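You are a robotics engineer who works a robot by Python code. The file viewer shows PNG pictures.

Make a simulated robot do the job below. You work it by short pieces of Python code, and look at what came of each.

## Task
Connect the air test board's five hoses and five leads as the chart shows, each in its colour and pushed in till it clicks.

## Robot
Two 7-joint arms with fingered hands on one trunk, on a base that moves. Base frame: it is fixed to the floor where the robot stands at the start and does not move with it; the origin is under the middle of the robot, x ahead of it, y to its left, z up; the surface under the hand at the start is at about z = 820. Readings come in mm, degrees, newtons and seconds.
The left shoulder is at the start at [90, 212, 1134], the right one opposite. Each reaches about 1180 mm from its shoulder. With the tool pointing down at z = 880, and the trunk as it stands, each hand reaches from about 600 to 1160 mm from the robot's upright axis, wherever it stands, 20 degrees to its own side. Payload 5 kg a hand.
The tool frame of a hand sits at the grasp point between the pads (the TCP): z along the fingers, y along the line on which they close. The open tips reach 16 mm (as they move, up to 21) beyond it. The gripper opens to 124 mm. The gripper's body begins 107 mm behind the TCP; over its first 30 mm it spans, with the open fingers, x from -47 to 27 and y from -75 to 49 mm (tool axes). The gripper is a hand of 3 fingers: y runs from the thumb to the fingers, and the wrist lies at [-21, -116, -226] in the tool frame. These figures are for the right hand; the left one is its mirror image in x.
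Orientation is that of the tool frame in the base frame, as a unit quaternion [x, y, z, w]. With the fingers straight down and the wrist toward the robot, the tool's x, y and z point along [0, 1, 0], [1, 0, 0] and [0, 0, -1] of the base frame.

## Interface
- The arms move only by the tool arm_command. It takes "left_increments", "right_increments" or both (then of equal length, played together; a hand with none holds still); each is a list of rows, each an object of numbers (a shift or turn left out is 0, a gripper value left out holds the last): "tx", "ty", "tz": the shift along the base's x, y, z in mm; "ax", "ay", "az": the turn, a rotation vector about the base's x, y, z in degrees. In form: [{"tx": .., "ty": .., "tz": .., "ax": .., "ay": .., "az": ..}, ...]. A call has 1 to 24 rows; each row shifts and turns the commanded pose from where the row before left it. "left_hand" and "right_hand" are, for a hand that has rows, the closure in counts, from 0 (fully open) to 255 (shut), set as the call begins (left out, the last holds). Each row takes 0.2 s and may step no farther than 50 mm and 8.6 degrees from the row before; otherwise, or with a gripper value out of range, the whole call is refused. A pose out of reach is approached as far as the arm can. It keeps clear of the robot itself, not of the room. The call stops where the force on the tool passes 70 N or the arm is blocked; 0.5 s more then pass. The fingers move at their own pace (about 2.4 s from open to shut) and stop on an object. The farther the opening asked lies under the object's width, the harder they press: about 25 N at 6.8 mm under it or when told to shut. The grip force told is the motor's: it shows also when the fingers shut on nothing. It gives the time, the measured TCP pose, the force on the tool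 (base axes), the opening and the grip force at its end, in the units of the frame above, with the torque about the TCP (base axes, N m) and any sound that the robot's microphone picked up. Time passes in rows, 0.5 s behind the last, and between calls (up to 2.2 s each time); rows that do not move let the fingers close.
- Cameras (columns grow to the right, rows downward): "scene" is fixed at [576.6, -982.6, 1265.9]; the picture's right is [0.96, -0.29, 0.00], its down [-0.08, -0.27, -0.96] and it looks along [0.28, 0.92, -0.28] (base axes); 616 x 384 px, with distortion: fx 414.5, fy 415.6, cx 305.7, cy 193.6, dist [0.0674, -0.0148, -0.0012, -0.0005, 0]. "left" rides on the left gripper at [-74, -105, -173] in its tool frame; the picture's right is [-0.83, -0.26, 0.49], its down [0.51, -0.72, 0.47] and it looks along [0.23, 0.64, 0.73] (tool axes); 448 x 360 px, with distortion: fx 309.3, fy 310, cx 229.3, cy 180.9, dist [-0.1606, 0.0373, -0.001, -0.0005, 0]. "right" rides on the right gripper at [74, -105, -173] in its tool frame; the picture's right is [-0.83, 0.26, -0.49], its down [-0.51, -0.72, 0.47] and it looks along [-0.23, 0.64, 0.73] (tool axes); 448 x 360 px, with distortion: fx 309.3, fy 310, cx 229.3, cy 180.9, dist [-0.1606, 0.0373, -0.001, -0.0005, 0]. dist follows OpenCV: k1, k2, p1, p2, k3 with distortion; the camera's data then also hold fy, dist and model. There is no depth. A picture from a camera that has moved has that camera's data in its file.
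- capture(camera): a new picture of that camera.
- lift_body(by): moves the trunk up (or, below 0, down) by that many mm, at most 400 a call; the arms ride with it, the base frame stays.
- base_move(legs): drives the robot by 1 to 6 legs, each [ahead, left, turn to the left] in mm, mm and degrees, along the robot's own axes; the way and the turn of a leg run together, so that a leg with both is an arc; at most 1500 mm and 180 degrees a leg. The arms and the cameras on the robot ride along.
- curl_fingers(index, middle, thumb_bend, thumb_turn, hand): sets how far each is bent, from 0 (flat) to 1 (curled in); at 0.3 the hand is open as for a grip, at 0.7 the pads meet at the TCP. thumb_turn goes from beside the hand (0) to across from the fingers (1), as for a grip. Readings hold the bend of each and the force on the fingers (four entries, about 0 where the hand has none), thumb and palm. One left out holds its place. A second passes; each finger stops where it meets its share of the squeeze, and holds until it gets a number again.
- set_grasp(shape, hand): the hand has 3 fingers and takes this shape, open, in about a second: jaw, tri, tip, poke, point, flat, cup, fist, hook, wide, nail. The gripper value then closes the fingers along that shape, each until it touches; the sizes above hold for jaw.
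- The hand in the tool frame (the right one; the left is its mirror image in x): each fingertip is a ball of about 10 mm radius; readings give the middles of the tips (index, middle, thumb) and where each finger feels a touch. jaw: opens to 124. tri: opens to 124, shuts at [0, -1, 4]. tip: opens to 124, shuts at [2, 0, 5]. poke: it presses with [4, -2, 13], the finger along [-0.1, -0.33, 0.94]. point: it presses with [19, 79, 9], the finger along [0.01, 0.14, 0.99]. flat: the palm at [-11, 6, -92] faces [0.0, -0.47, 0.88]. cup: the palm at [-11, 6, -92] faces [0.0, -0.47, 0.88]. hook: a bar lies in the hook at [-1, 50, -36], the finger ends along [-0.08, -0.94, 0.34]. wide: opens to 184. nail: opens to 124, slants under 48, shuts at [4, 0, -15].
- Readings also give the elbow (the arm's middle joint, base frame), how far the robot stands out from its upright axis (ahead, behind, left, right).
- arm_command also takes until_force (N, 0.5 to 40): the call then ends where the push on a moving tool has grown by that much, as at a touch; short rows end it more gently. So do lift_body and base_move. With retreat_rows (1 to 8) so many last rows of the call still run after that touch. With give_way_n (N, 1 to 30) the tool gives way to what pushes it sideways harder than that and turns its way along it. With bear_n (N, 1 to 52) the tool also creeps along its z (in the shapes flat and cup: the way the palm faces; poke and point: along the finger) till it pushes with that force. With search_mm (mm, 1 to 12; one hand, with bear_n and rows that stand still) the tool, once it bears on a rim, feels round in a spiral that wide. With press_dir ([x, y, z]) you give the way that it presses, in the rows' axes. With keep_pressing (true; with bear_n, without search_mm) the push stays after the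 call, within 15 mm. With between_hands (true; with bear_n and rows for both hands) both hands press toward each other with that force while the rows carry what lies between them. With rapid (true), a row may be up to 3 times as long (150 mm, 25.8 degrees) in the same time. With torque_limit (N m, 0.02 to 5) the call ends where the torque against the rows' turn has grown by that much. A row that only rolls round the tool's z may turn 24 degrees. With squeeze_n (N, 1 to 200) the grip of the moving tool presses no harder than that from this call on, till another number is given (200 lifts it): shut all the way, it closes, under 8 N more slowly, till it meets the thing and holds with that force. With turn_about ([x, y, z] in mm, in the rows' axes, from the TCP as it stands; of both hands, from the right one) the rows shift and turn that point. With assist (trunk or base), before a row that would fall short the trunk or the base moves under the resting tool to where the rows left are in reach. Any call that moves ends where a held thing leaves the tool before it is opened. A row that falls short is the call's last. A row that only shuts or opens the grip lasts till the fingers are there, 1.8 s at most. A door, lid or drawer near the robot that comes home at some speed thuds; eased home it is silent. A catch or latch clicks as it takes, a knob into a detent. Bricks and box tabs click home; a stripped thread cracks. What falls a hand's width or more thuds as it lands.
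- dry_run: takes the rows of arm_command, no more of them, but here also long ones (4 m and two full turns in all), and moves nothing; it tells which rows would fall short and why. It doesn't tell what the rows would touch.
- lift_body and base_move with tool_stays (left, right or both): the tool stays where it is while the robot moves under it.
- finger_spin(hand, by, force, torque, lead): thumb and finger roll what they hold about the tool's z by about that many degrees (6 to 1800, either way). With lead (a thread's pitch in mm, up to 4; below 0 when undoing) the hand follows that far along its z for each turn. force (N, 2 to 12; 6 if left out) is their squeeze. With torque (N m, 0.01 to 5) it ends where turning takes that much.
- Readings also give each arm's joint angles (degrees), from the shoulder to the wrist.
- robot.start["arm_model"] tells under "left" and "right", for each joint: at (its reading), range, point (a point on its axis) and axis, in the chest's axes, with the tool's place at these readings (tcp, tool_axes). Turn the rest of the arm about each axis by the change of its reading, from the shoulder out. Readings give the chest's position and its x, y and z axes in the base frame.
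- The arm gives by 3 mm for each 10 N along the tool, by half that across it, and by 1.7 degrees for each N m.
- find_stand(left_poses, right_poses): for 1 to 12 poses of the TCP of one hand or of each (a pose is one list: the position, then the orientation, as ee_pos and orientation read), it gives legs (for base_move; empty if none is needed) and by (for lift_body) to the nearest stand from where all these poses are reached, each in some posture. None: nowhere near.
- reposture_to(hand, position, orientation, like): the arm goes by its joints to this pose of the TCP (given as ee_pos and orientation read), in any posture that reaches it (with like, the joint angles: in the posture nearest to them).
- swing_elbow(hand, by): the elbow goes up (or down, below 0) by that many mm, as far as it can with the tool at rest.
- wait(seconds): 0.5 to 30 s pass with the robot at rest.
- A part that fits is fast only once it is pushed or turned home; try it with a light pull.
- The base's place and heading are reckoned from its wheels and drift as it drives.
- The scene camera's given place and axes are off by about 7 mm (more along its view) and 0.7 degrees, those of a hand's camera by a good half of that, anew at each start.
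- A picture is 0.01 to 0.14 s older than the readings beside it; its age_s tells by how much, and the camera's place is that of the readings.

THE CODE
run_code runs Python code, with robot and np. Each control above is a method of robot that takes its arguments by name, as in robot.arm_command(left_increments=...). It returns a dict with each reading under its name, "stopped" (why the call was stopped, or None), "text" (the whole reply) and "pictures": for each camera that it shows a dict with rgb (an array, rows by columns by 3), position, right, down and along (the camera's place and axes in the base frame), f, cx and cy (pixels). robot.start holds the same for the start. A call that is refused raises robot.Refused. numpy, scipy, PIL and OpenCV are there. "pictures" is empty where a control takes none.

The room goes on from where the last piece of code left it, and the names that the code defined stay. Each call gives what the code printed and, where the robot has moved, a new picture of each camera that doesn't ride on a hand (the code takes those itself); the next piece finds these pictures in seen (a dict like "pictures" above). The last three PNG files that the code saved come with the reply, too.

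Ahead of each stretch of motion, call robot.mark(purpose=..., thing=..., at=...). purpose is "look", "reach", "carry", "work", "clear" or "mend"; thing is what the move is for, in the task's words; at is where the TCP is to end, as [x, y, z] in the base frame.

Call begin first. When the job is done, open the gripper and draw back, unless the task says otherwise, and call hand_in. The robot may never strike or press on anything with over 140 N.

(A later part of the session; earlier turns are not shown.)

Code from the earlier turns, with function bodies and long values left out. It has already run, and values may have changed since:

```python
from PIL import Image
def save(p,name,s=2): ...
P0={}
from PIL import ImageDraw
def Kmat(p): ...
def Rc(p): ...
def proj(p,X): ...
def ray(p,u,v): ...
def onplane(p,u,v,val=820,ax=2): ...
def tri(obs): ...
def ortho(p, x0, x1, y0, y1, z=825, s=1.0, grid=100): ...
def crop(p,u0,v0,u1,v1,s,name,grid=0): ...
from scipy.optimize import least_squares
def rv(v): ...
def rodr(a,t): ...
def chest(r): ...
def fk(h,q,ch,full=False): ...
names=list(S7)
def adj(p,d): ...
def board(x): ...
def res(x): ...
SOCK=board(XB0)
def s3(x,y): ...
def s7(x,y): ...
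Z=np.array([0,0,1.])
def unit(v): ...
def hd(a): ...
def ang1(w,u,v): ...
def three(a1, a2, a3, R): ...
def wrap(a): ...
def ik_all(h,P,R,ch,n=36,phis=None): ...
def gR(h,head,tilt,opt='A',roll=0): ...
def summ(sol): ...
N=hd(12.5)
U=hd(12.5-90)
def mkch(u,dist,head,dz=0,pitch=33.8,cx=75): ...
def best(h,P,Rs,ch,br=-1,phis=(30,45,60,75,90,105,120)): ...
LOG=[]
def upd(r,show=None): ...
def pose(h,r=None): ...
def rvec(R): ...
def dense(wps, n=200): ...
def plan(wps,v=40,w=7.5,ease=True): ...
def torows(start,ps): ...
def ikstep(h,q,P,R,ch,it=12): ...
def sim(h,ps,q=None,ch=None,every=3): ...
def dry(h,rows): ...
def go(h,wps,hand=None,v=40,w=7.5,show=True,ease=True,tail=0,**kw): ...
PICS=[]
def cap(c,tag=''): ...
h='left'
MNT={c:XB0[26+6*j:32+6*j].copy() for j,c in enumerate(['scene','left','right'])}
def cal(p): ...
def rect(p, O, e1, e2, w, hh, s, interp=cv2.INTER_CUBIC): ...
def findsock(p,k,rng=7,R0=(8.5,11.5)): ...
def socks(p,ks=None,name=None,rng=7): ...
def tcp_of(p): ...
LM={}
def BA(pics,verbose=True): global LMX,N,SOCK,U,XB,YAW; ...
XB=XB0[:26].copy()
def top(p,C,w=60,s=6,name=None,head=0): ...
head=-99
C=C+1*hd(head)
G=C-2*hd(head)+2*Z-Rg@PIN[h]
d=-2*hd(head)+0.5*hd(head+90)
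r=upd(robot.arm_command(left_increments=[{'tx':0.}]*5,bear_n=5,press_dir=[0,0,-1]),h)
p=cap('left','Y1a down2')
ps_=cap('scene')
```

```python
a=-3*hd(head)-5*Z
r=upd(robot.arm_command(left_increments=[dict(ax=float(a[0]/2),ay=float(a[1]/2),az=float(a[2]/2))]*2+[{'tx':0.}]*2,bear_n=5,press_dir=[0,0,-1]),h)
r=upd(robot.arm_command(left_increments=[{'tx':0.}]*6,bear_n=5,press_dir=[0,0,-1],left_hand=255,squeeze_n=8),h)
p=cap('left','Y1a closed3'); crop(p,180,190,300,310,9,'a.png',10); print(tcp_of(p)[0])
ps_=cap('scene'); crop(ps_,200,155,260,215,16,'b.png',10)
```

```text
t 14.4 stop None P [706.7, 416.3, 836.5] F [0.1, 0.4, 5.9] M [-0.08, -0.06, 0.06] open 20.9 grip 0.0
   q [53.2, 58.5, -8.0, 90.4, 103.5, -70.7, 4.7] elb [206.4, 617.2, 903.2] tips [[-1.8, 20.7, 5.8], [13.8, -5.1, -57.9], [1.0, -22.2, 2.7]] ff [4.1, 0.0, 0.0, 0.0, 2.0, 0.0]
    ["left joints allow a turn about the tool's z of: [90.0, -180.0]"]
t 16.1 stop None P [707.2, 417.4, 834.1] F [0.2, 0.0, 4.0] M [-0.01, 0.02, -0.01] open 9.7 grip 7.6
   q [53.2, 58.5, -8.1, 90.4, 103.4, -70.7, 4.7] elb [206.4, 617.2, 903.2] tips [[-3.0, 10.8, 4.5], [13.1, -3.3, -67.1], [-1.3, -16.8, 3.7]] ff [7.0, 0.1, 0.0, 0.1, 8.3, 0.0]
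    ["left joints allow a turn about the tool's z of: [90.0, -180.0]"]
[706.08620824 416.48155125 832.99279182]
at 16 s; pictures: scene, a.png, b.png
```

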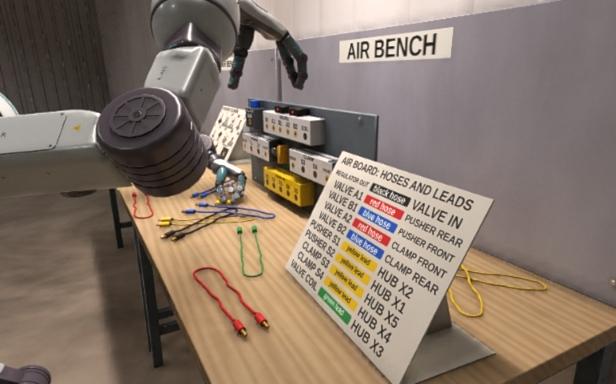

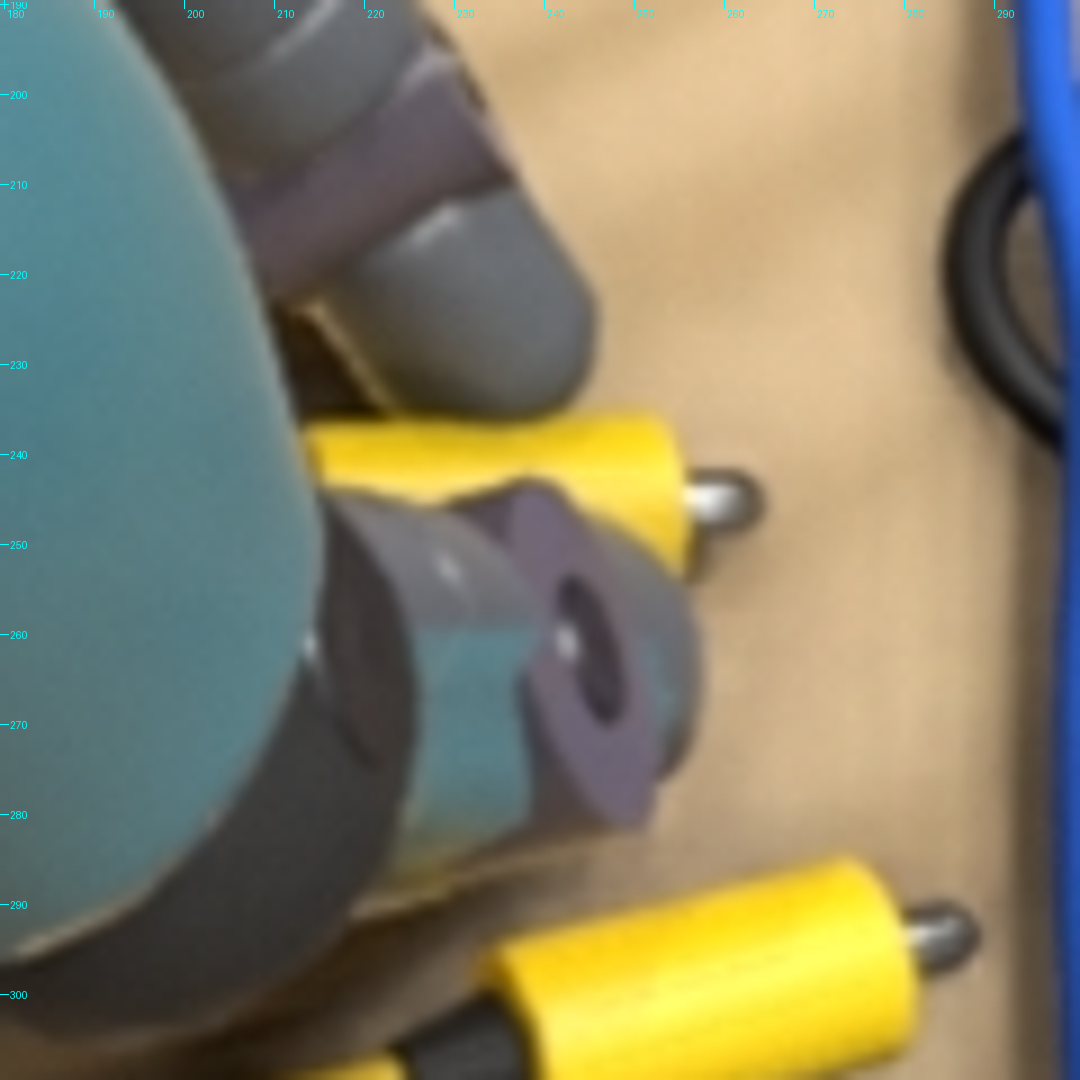

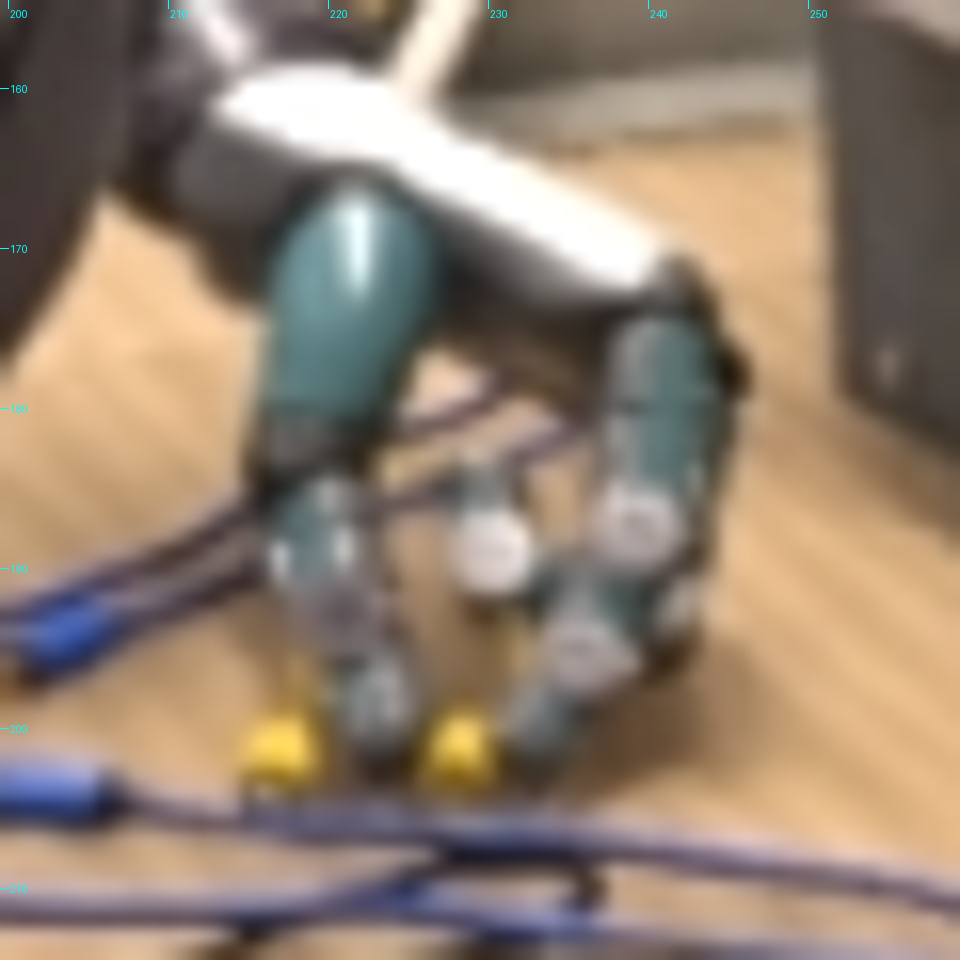

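```python
robot.mark(purpose='carry',thing='yellow lead',at=list(map(float,SOCK['X1']-20*N)))
r=upd(robot.arm_command(left_increments=[{'tz':6.},{'tz':8.},{'tz':10.},{'tx':0.}]),h)
p=cap('left','Y1a lifted'); a=crop(p,190,200,290,300,8,'a.png',10)
r=upd(robot.arm_command(left_increments=[{'tz':5.}]*5+[{'tx':0.}],squeeze_n=16,left_hand=255),h)
p=cap('left','Y1a lifted2'); b=crop(p,190,200,290,300,8,'a.png',10)
Image.fromarray(np.hstack([a,b])).save('a.png')
ps_=cap('scene'); crop(ps_,200,145,260,205,16,'b.png',10)
```

```text
t 17.1 stop None P [705.7, 414.9, 858.3] F [-0.3, -1.2, 0.3] M [-0.01, -0.01, -0.03] open 10.2 grip 3.0
   q [54.4, 59.4, -7.7, 91.5, 103.7, -71.6, 6.5] elb [209.2, 621.5, 913.1] tips [[-3.2, 12.0, 4.8], [13.1, -3.3, -67.1], [0.3, -16.6, 3.1]] ff [2.6, 0.0, 0.1, 0.1, 2.7, 0.0]
    ["left joints allow a turn about the tool's z of: [90.0, -180.0]"]
t 18.8 stop None P [706.4, 417.4, 882.5] F [0.0, -0.4, -0.2] M [0.02, -0.02, -0.01] open 6.5 grip 0.1
   q [56.3, 60.1, -7.7, 92.0, 104.0, -72.9, 8.3] elb [217.1, 623.2, 919.4] tips [[-4.9, 6.0, 4.3], [14.0, -2.5, -71.7], [-0.4, -12.2, 1.6]] ff [0.0, 0.0, 0.0, 0.1, 0.0, 0.0]
    ["left joints allow a turn about the tool's z of: [90.0, -180.0]"]
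at 19 s; pictures: scene, a.png, b.png
```

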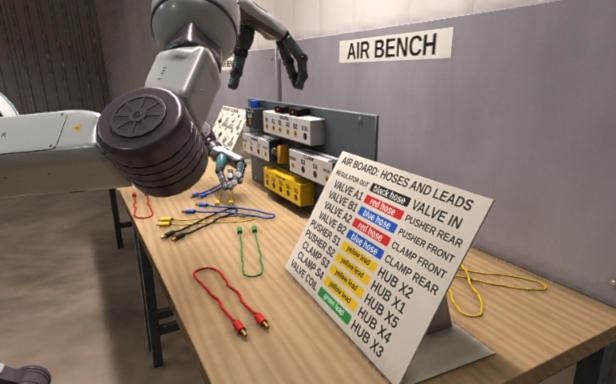

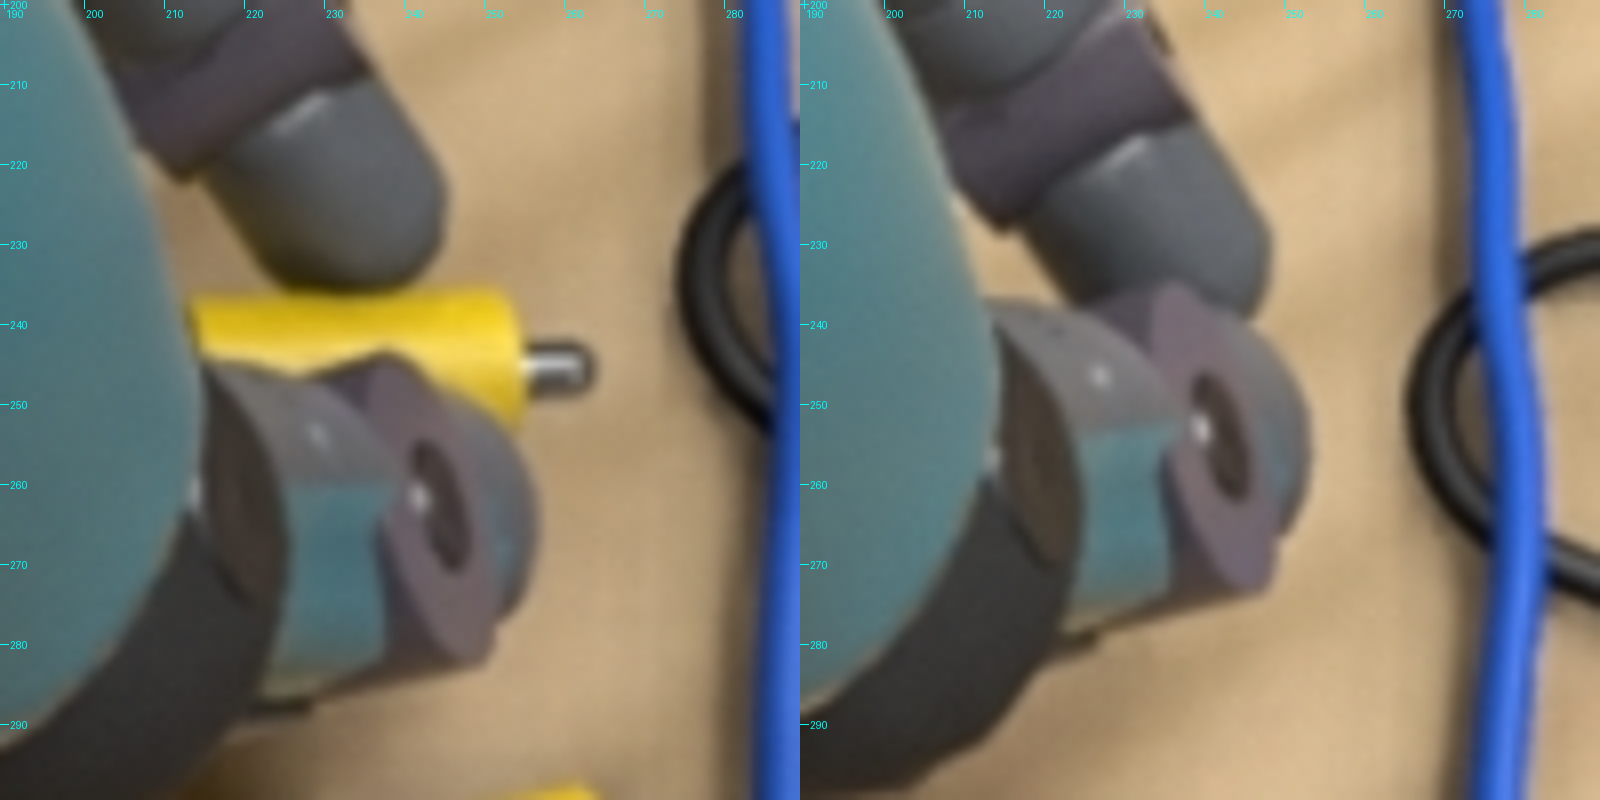

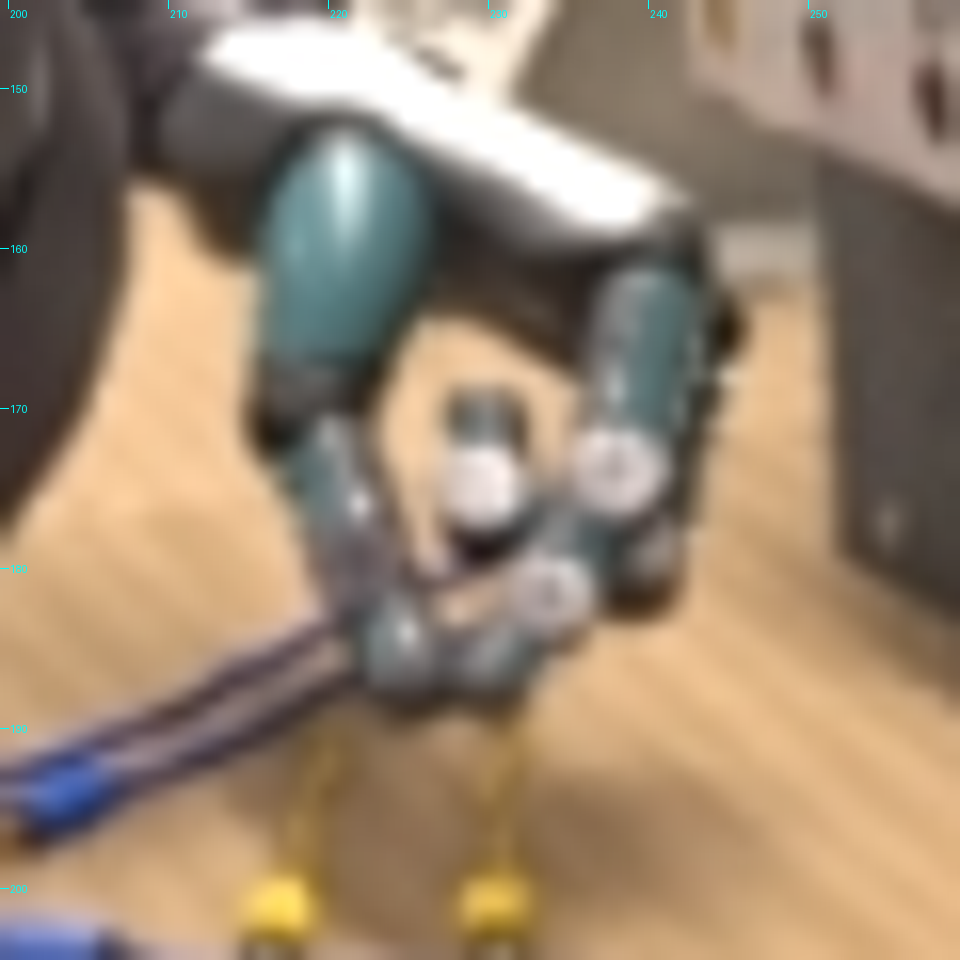

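```python
robot.mark(purpose='mend',thing='yellow lead',at=list(map(float,G)))
r=upd(robot.set_grasp(shape='nail',hand='left'),h)
Rn=gR(h,-99,25); P=C+45*Z-35*hd(-99)
r=go(h,[(P,Rn)],hand=205,tail=4,squeeze_n=200)
p=cap('left','nail'); save(p,'left.png',3); top(p,C,head=head,name='a.png')
ps_=cap('scene'); crop(ps_,195,145,255,210,16,'b.png',10); print(r['left_bend'])
```

```text
t 19.9 stop None P [706.3, 417.4, 882.3] F [0.0, -0.7, 0.6] M [0.01, 0.0, -0.01] open 115.0 grip 0.1
   q [56.3, 60.1, -7.7, 92.0, 104.0, -72.9, 8.3] elb [217.1, 623.2, 919.4] tips [[-1.6, 69.6, 3.8], [13.4, -4.7, -56.7], [-1.3, -68.5, 3.1]] ff [0.1, 0.0, 0.0, 0.0, 0.0, 0.1]
t 22.1 stop None P [711.1, 443.1, 877.3] F [0.1, -1.0, -0.5] M [0.02, 0.0, -0.03] open 27.2 grip 4.6
   q [54.5, 66.6, -9.2, 101.1, 88.0, -66.2, 12.5] elb [192.1, 648.7, 960.1] tips [[-3.9, 21.6, -13.5], [13.4, -4.7, -56.7], [-2.8, -26.6, -16.3]] ff [0.0, 0.0, 0.0, 0.0, 0.1, 0.1]
    ["left joints allow a turn about the tool's z of: [170.0, -170.0]"]
[0.72, 0.93, 0.5, 1.0]
at 22 s; pictures: scene, left.png, a.png, b.png
```

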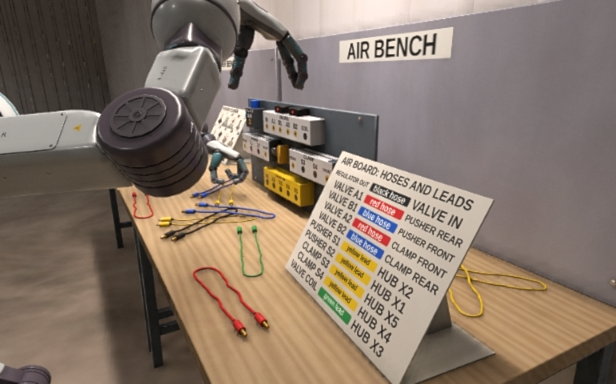

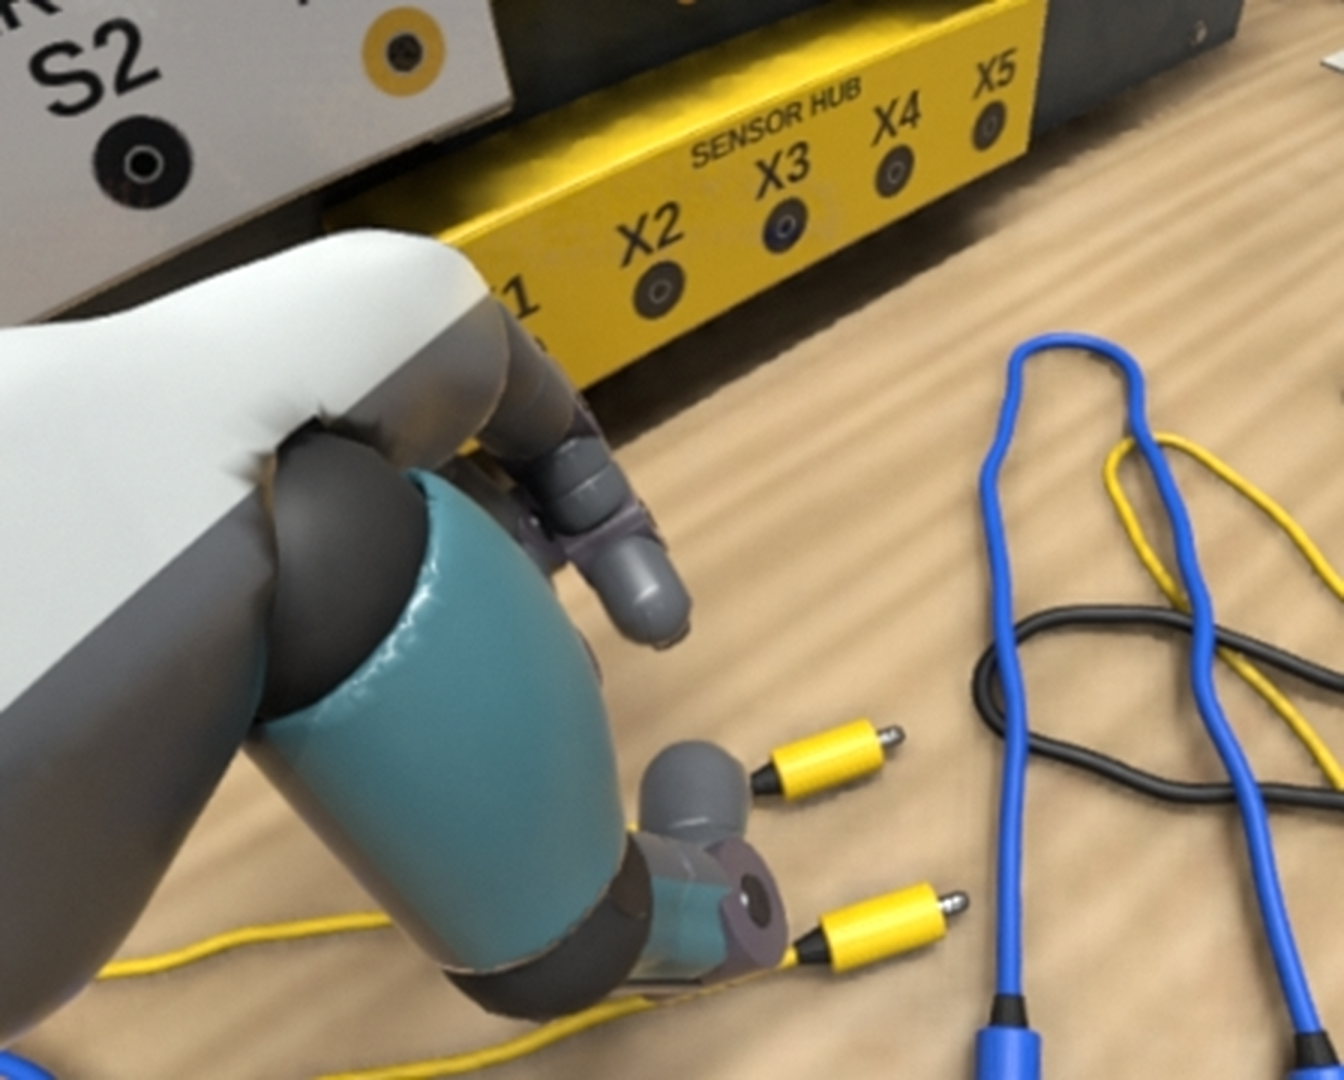

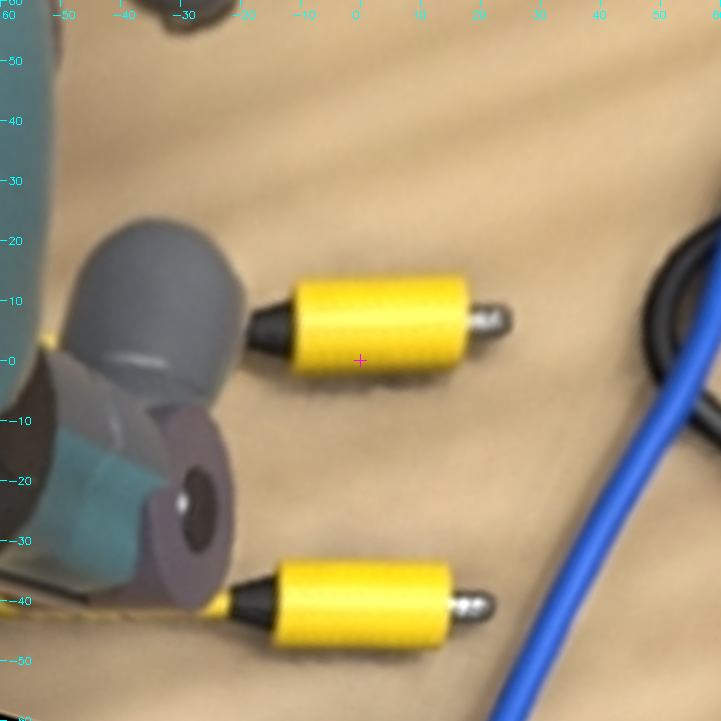

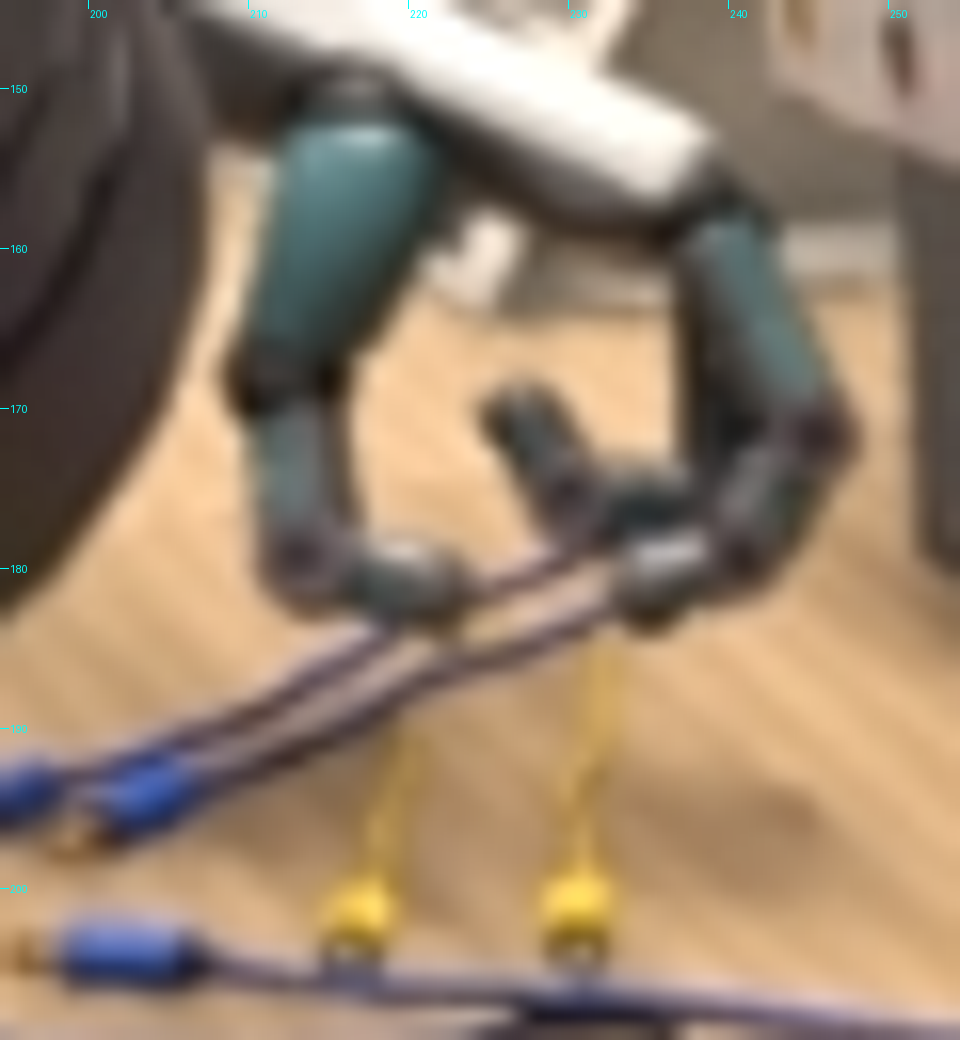

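```python
def intool(p,u,v,val,ax=1):
    P,R=tcp_of(p); pc=cal(p); o=R.T@(pc['position']-P); d=R.T@ray(pc,u,v); return o+d*(val-o[ax])/d[ax]
def tool2px(p,X):
    P,R=tcp_of(p); return proj(cal(p),P+np.atleast_2d(X)@R.T)
pn=[q for q in PICS if q['tag']=='nail'][0]
for q in PICS:
    if q['cam']=='left' and q['tag'] in('Y1a near','nail','Y1a down'): print(q['tag'],list(socks(q,['S2','PF','X2','X3','X4','X5'])))
q1=[q for q in PICS if q['tag']=='Y1a near'][0]; q2=[q for q in PICS if q['tag']=='Y1a down'][0]
LM['Y1b']+=[(q1,*s3(771,941)),(q2,*s3(752,915)),(pn,*s3(883,927))]
BAP=[P0['scene'],P0['left'],P0['right'],PICS[0],q1,q2,pn]; BA(BAP)
print(intool(pn,*s3(652,602),21.6),intool(pn,*s3(695,793),-26.6),tool2px(pn,pn['tips']))
crop(pn,185,160,275,330,7,'a.png',10)
C=LMX['Y1b']; top(pn,C,head=-99,name='b.png')
```

```text
Y1a near ['X2', 'X3', 'X4', 'X5']
Y1a down ['X2', 'X3', 'X4', 'X5']
nail ['S2', 'X2', 'X3', 'X4', 'X5']
cost 19.3 n 207 board [ 869.96  332.3    12.64  883.36  982.77 1082.18] sd [1.98 0.97 0.13 1.1  0.94 0.82]
{'OUT': -248.6, 'IN': -94.6, 'A1': -40.1, 'B1': 9.7, 'A2': 62.9, 'B2': 114.1, 'COIL': 173.7, 'PR': -313.4, 'S1': -248.5, 'S2': -178.9, 'PF': -114.4, 'CR': 94.2, 'S3': 159.0, 'S4': 228.7, 'CF': 293.2, 'X1': -109.4, 'X2': -54.7, 'X3': -0.0, 'X4': 54.7, 'X5': 109.3}
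[[-3.88  2.84  0.68 -0.05  0.56 -0.4 ]
 [-1.65  0.46  7.76  0.41  0.22 -0.12]
 [ 0.39  0.99 -1.17 -0.   -0.04  0.4 ]]
sd [[3.37 2.7  4.3  0.12 0.14 0.16]
 [1.3  1.53 1.43 0.08 0.1  0.11]
 [1.53 1.66 1.98 0.14 0.16 0.15]]
pic [[-0.    0.    0.   -0.    0.   -0.  ]
 [ 0.07 -0.   -0.04 -0.01 -0.03 -0.02]
 [ 0.01  0.02 -0.01 -0.   -0.    0.02]
 [-0.03 -0.08 -0.09  0.01  0.03 -0.03]
 [-0.03 -0.42  0.15 -0.05  0.02 -0.01]
 [ 0.22  0.29  0.14  0.06 -0.05 -0.01]
 [-0.27  0.19 -0.12  0.01  0.04  0.05]]
{'Y1b': [663.6, 416.6, 832.0], 'Ga': [744.9, 134.7, 830.2]}
[ -9.30386127  21.6        -17.97353932] [ -8.43320299 -26.6        -23.37406059] [[213.92849912 207.10059278]
 [155.69982143 228.49600124]
 [229.25361897 271.46540298]]
at 22 s; pictures: a.png, b.png
```

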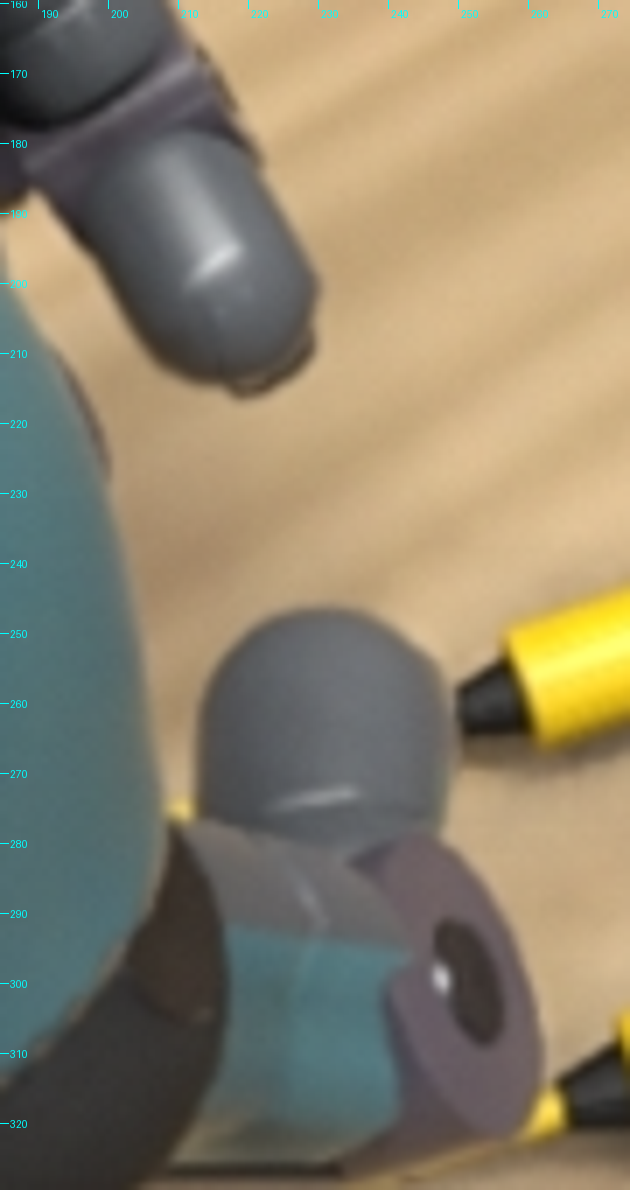

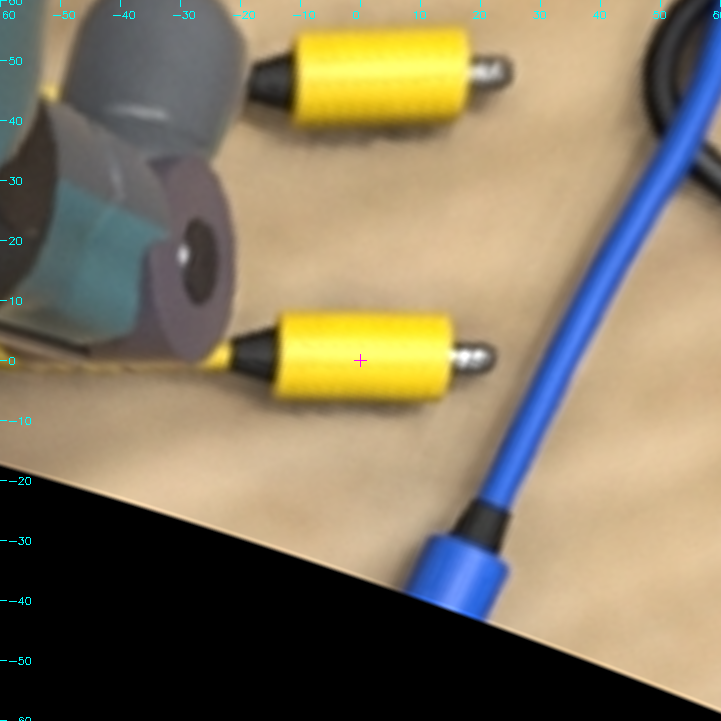

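```python
def markpts(p,uvs,box,s):
    im=crop(p,*box,s,'tmp.jpg',10); d=ImageDraw.Draw(im)
    for u,v in uvs:
        x=(u-box[0]+.5)*s;y=(v-box[1]+.5)*s; d.line([(x-6,y),(x+6,y)],fill=(255,0,255)); d.line([(x,y-6),(x,y+6)],fill=(255,0,255))
    return np.array(im)
p=cap('left','nail2')
ims=[markpts(q,tool2px(q,q['tips']),(190,170,270,300),5) for q in [P for P in PICS if P['tag'] in('Y1a pre','Y1a down','Y1a lifted','nail2')]]
Image.fromarray(np.hstack(ims)).save('a.png')
sc=cap('scene'); P,R=tcp_of(p)
Image.fromarray(markpts(sc,proj(cal(sc),np.r_[P+p['tips']@R.T,[LMX['Y1b']]]),(195,145,255,210),14)).save('b.png')
```

```text
at 22 s; pictures: a.png, b.png
```

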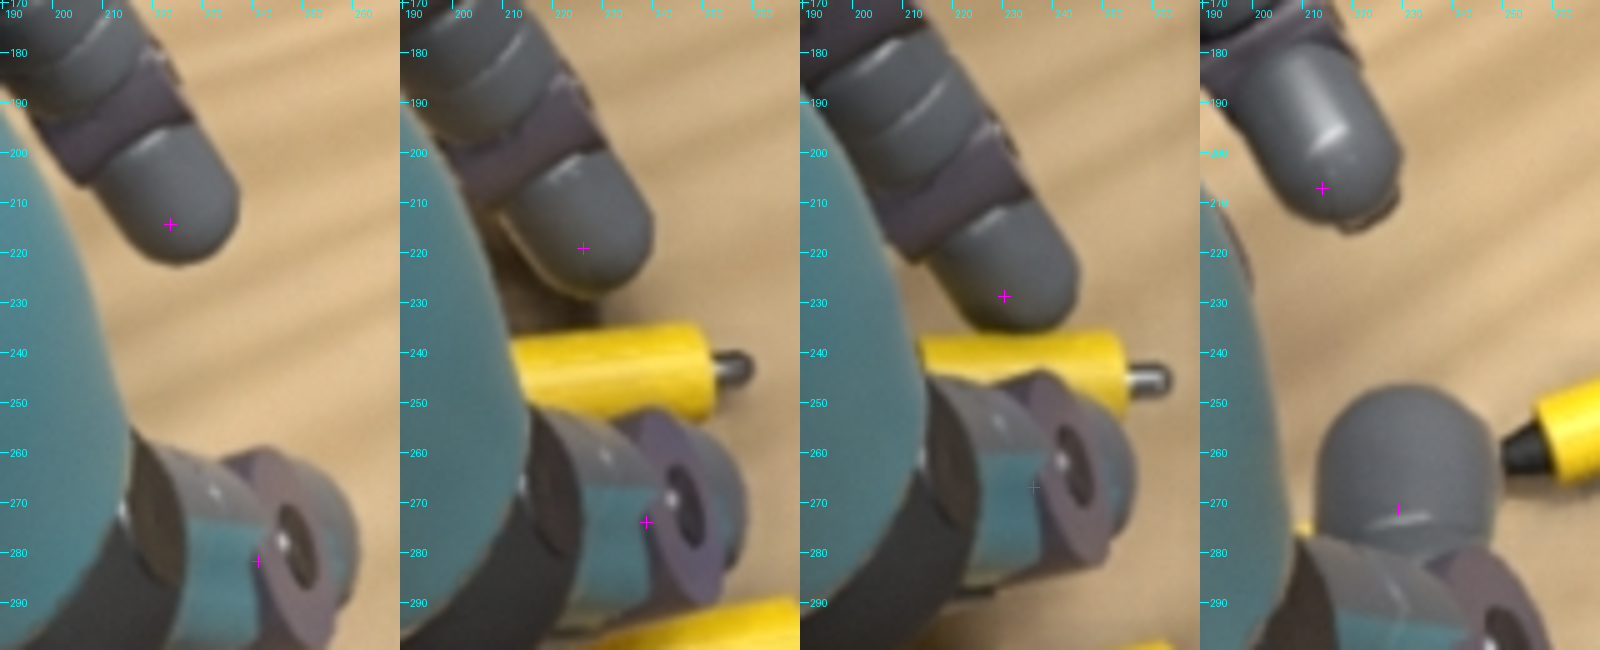

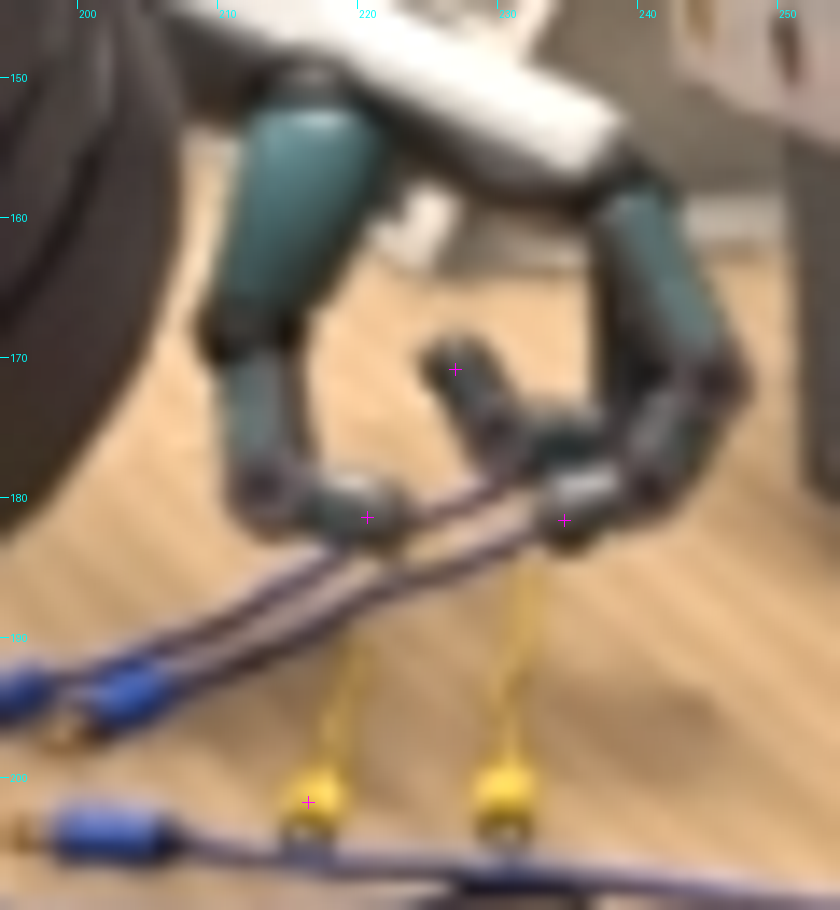

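```python
TIPOBS=[]  # (pic, tool point, (u,v))
def byt(t): return [q for q in PICS if q['tag']==t][-1]
TIPOBS+=[(byt('Y1a pre'),byt('Y1a pre')['tips'][0],(224.6,209.3)),(byt('Y1a down'),byt('Y1a down')['tips'][0],(227.3,216.0)),(byt('Y1a lifted'),byt('Y1a lifted')['tips'][0],(232.3,223.6)),(pn,pn['tips'][0],(217,201.2)),(pn,pn['tips'][2],(231,264.3))]
def BA(pics,verbose=True,fix=()):
    global SOCK,N,U,XB,LMX,YAW
    lm=list(LM); cams=['scene','left','right']; npic=len(pics)
    x0=np.r_[XB[:26],np.concatenate([MNT[c] for c in cams]),np.zeros(6*npic),np.array([tri([(cal(q),u,v) for q,u,v in LM[k]])[0] for k in lm]).ravel()]
    idx={id(q):i for i,q in enumerate(pics)}
    tw=[(q,tcp_of(q)[0]+tcp_of(q)[1]@X,uv) for q,X,uv in TIPOBS]
    def res(x):
        S=board(x); r=[]; pcs=[]
        for i,q in enumerate(pics):
            j=cams.index(q['cam']); dd=x[44+6*i:50+6*i]; pc=adj(q,x[26+6*j:32+6*j]+dd); pcs.append(pc)
            so=q.get('so',{})
            if so: r.append(((proj(pc,[S[k] for k in so])-np.array(list(so.values())))/q.get('sig',0.2)).ravel())
            r.append(dd/np.array([.5,.5,.5,.08,.08,.08])*(10 if j==0 else 1))
        for j in range(3): r.append(x[26+6*j:32+6*j]/np.array([4,4,7,.4,.4,.4])/(1 if j==0 else .55))
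        for i,k in enumerate(lm):
            X=x[44+6*npic+3*i:47+6*npic+3*i]
            for q,u,v in LM[k]: r.append((proj(pcs[idx[id(q)]],X)[0]-[u,v])/0.5)
        for q,X,uv in tw:
            j=cams.index(q['cam']); r.append((proj(adj(q,x[26+6*j:32+6*j]),X)[0]-uv)/2.0)
        r.append([x[6+names.index('X3')]*10])
        return np.concatenate(r)
    s=least_squares(res,x0,loss='soft_l1',f_scale=2,x_scale='jac',max_nfev=20); x=s.x; XB=x[:26].copy(); SOCK=board(x); YAW=x[2]; N=hd(YAW); U=hd(YAW-90)
    for j,c in enumerate(cams): MNT[c]=x[26+6*j:32+6*j].copy()
    LMX={k:x[44+6*npic+3*i:47+6*npic+3*i] for i,k in enumerate(lm)}
    sd=np.sqrt(np.diag(np.linalg.inv(s.jac.T@s.jac)))
    if verbose:
        print('cost',round(s.cost,1),'n',len(s.fun),'board',x[:6].round(2),'sd',sd[:6].round(2)); print({k:float(round(x[6+i],1)) for i,k in enumerate(names)})
        print(x[26:44].reshape(3,6).round(2)); print('sd',sd[26:44].reshape(3,6).round(2)); print('pic',x[44:44+6*npic].reshape(-1,6).round(2)); print({k:v.round(1).tolist() for k,v in LMX.items()})
        print('tips',[(tool2px(q,X)[0]-uv).round(1).tolist() for q,X,uv in TIPOBS])
BA(BAP)
top(pn,LMX['Y1b'],head=-99,name='b.png')
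```

```text
cost 19.3 n 217 board [ 867.94  334.12   12.68  882.26  982.03 1081.76] sd [1.12 0.8  0.13 1.18 1.06 0.99]
{'OUT': -249.3, 'IN': -94.8, 'A1': -40.1, 'B1': 9.8, 'A2': 63.3, 'B2': 114.5, 'COIL': 174.3, 'PR': -314.3, 'S1': -249.3, 'S2': -179.5, 'PF': -114.7, 'CR': 94.5, 'S3': 159.4, 'S4': 229.3, 'CF': 294.0, 'X1': -109.8, 'X2': -54.9, 'X3': 0.0, 'X4': 54.8, 'X5': 109.6}
[[-4.58  3.18 -1.3  -0.03  0.63 -0.41]
 [-2.54  3.31  5.62  0.43  0.24 -0.08]
 [-0.45  1.6  -2.72  0.02  0.02  0.43]]
sd [[3.52 2.76 4.33 0.12 0.14 0.17]
 [0.69 0.68 1.25 0.09 0.1  0.11]
 [1.5  1.56 2.04 0.15 0.17 0.15]]
pic [[-0.    0.   -0.   -0.    0.   -0.  ]
 [ 0.04  0.15 -0.06  0.02 -0.02 -0.03]
 [-0.02  0.08 -0.04  0.    0.    0.04]
 [-0.09 -0.27 -0.35 -0.    0.04 -0.03]
 [-0.05 -0.71  0.25 -0.05  0.02 -0.01]
 [ 0.26  0.3   0.2   0.03 -0.05  0.  ]
 [-0.13  0.31  0.08  0.02  0.02  0.06]]
{'Y1b': [660.8, 418.6, 831.0], 'Ga': [742.7, 135.9, 829.1]}
tips [[0.4, 0.8], [0.2, -1.3], [-0.6, 0.7], [-1.5, 1.3], [-0.1, 1.2]]
at 22 s; pictures: b.png
```

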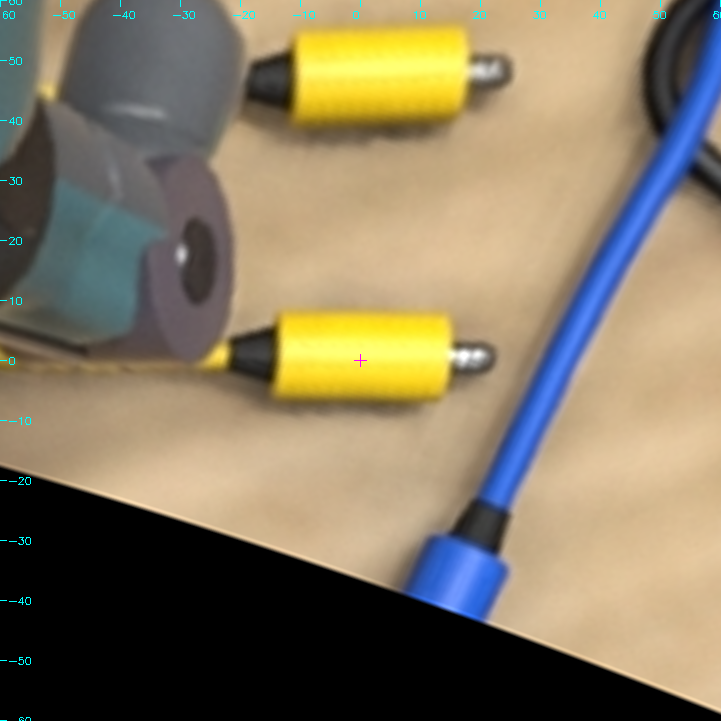

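```python
PINN={'left':np.array([-3.6,-2,-15.]),'right':np.array([3.6,-2,-15.])}
C=LMX['Y1b']+3.5*hd(-99)+47*hd(-9); C[2]=830; head=-97
Rg=gR(h,head+2,30,'A',-3); G=C-2.5*hd(head)+3*Z-Rg@PINN[h]
robot.mark(purpose='reach',thing='yellow lead',at=list(map(float,G)))
r=go(h,[(G+22*Z-3*hd(head),Rg),(G+10*Z,Rg)],hand=216,v=20,tail=1)
p=cap('left','n near'); a=top(p,C,head=head)
r=upd(robot.arm_command(left_increments=[{'tx':0.}]*6,bear_n=4,press_dir=[0,0,-1]),h); print(G)
p=cap('left','n down'); b=top(p,C,head=head); Image.fromarray(np.hstack([a,b])).save('a.png')
ps_=cap('scene'); crop(ps_,195,155,255,215,16,'b.png',10)
```

```text
t 23.4 stop None P [706.9, 406.1, 828.3] F [0.2, 0.0, -0.5] M [0.02, 0.0, -0.02] open 17.4 grip 0.1
   q [50.8, 63.7, -10.5, 102.7, 85.4, -62.5, 19.6] elb [188.1, 639.5, 936.4] tips [[-5.6, 20.0, -14.1], [13.4, -4.7, -56.7], [-3.7, -20.3, -16.4]] ff [0.0, 0.0, 0.1, 0.0, 0.1, 0.0]
    ["left joints allow a turn about the tool's z of: [170.0, -160.0]"]
t 25.1 stop None P [708.1, 405.9, 822.9] F [0.1, 0.4, 3.4] M [0.04, 0.18, 0.0] open 18.6 grip 0.1
   q [50.6, 63.5, -10.7, 102.4, 85.2, -62.4, 19.3] elb [187.1, 638.4, 934.7] tips [[-5.6, 20.0, -14.1], [13.4, -4.7, -56.7], [-2.7, -19.9, -16.2]] ff [0.0, 0.1, 0.1, 0.0, 3.4, 0.0]
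    ["left joints allow a turn about the tool's z of: [170.0, -160.0]"]
[707.80650435 405.82056475 818.12521673]
at 25 s; pictures: scene, a.png, b.png
```

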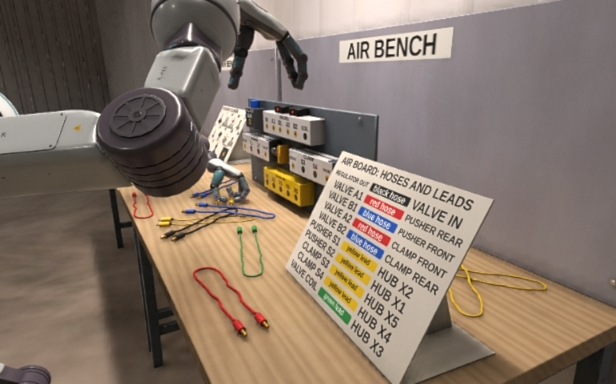

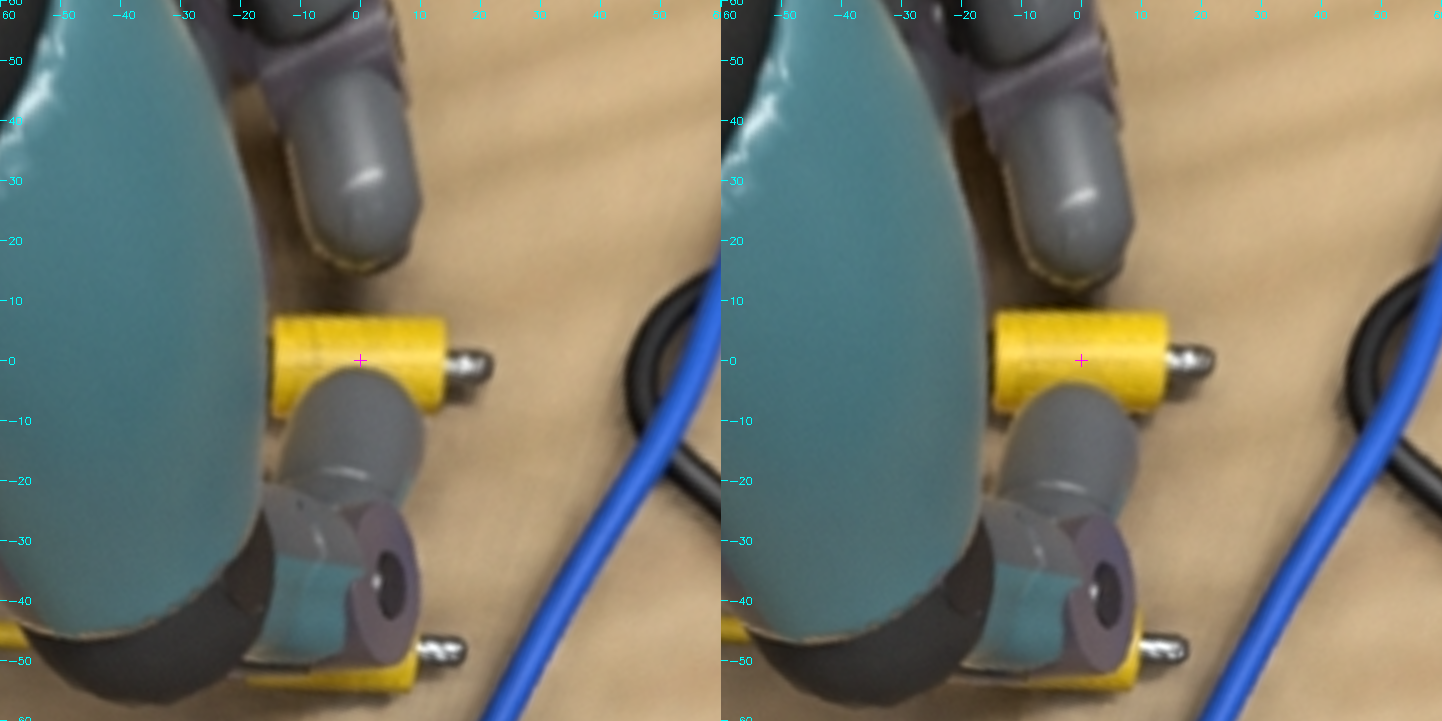

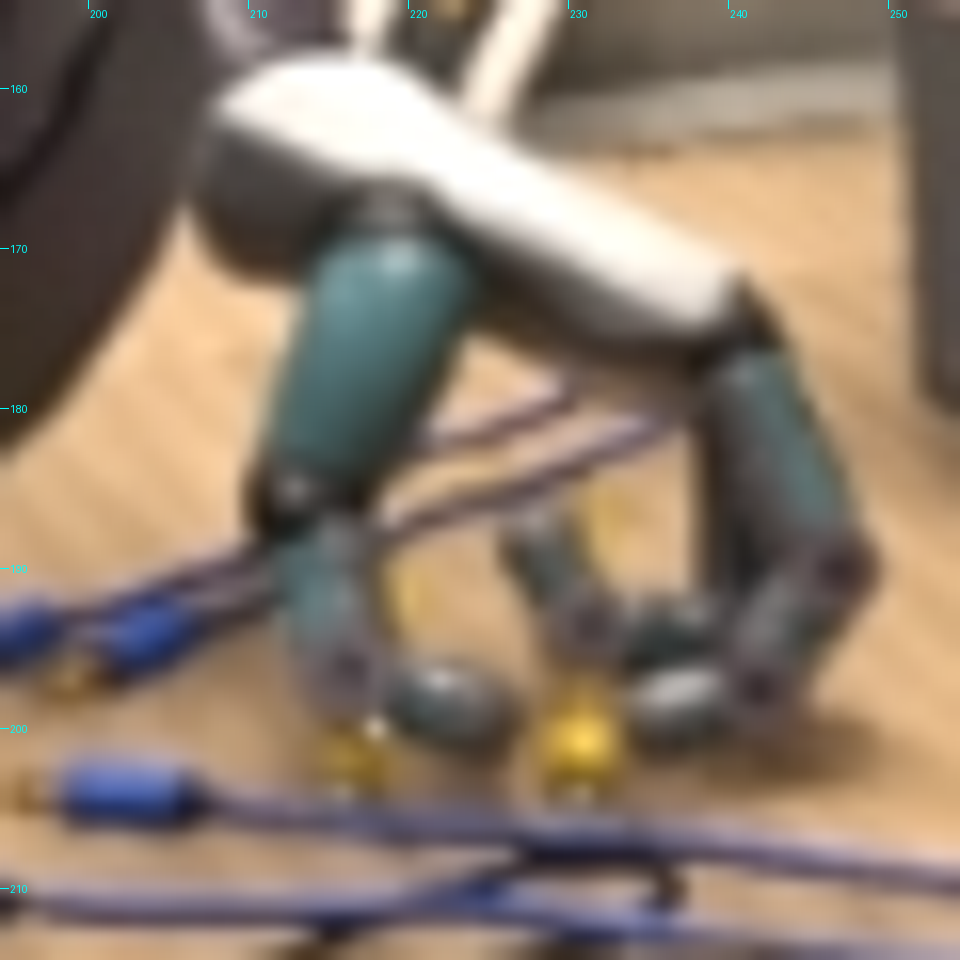

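```python
a=-5*hd(head); d=-1.0*hd(head)
P,R=pose(h); piv=(C-47*hd(head+90)+6*Z)-P
r=upd(robot.arm_command(left_increments=[dict(ax=float(a[0]/2),ay=float(a[1]/2),tx=float(d[0]/2),ty=float(d[1]/2))]*2+[{'tx':0.}]*2,bear_n=6,press_dir=[0,0,-1],turn_about=list(map(float,piv))),h)
s1=cap('scene')
r=upd(robot.arm_command(left_increments=[{'tx':0.}]*6,bear_n=6,press_dir=[0,0,-1],left_hand=255,squeeze_n=10),h)
p=cap('left','n closed'); crop(p,180,170,300,290,8,'a.png',10)
ps_=cap('scene'); Image.fromarray(np.hstack([crop(s1,205,180,255,210,16,'tmp.jpg',10),crop(ps_,205,180,255,210,16,'tmp.jpg',10)])).save('b.png')
```

```text
t 26.5 stop None P [706.0, 406.1, 819.2] F [0.3, -0.2, 5.1] M [0.08, 0.1, 0.04] open 18.6 grip 0.0
   q [54.9, 62.8, -14.0, 100.3, 85.0, -67.7, 21.4] elb [204.4, 634.7, 932.7] tips [[-5.6, 20.0, -14.1], [13.4, -4.7, -56.7], [-3.1, -19.0, -16.0]] ff [0.9, 0.1, 0.0, 0.0, 3.9, 0.0]
    ["left joints allow a turn about the tool's z of: [170.0, -170.0]"]
t 28.4 stop None P [706.1, 406.8, 818.2] F [0.3, 1.4, 5.1] M [0.11, 0.16, -0.01] open 6.7 grip 9.7
   q [54.9, 62.8, -14.0, 100.2, 85.0, -67.8, 21.2] elb [204.4, 634.7, 932.7] tips [[-6.4, 12.1, -13.8], [12.3, -2.7, -68.7], [-4.2, -15.9, -16.4]] ff [9.1, 0.1, 0.0, 0.0, 13.4, 0.0]
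    ["left joints allow a turn about the tool's z of: [170.0, -170.0]"]
at 28 s; pictures: scene, a.png, b.png
```

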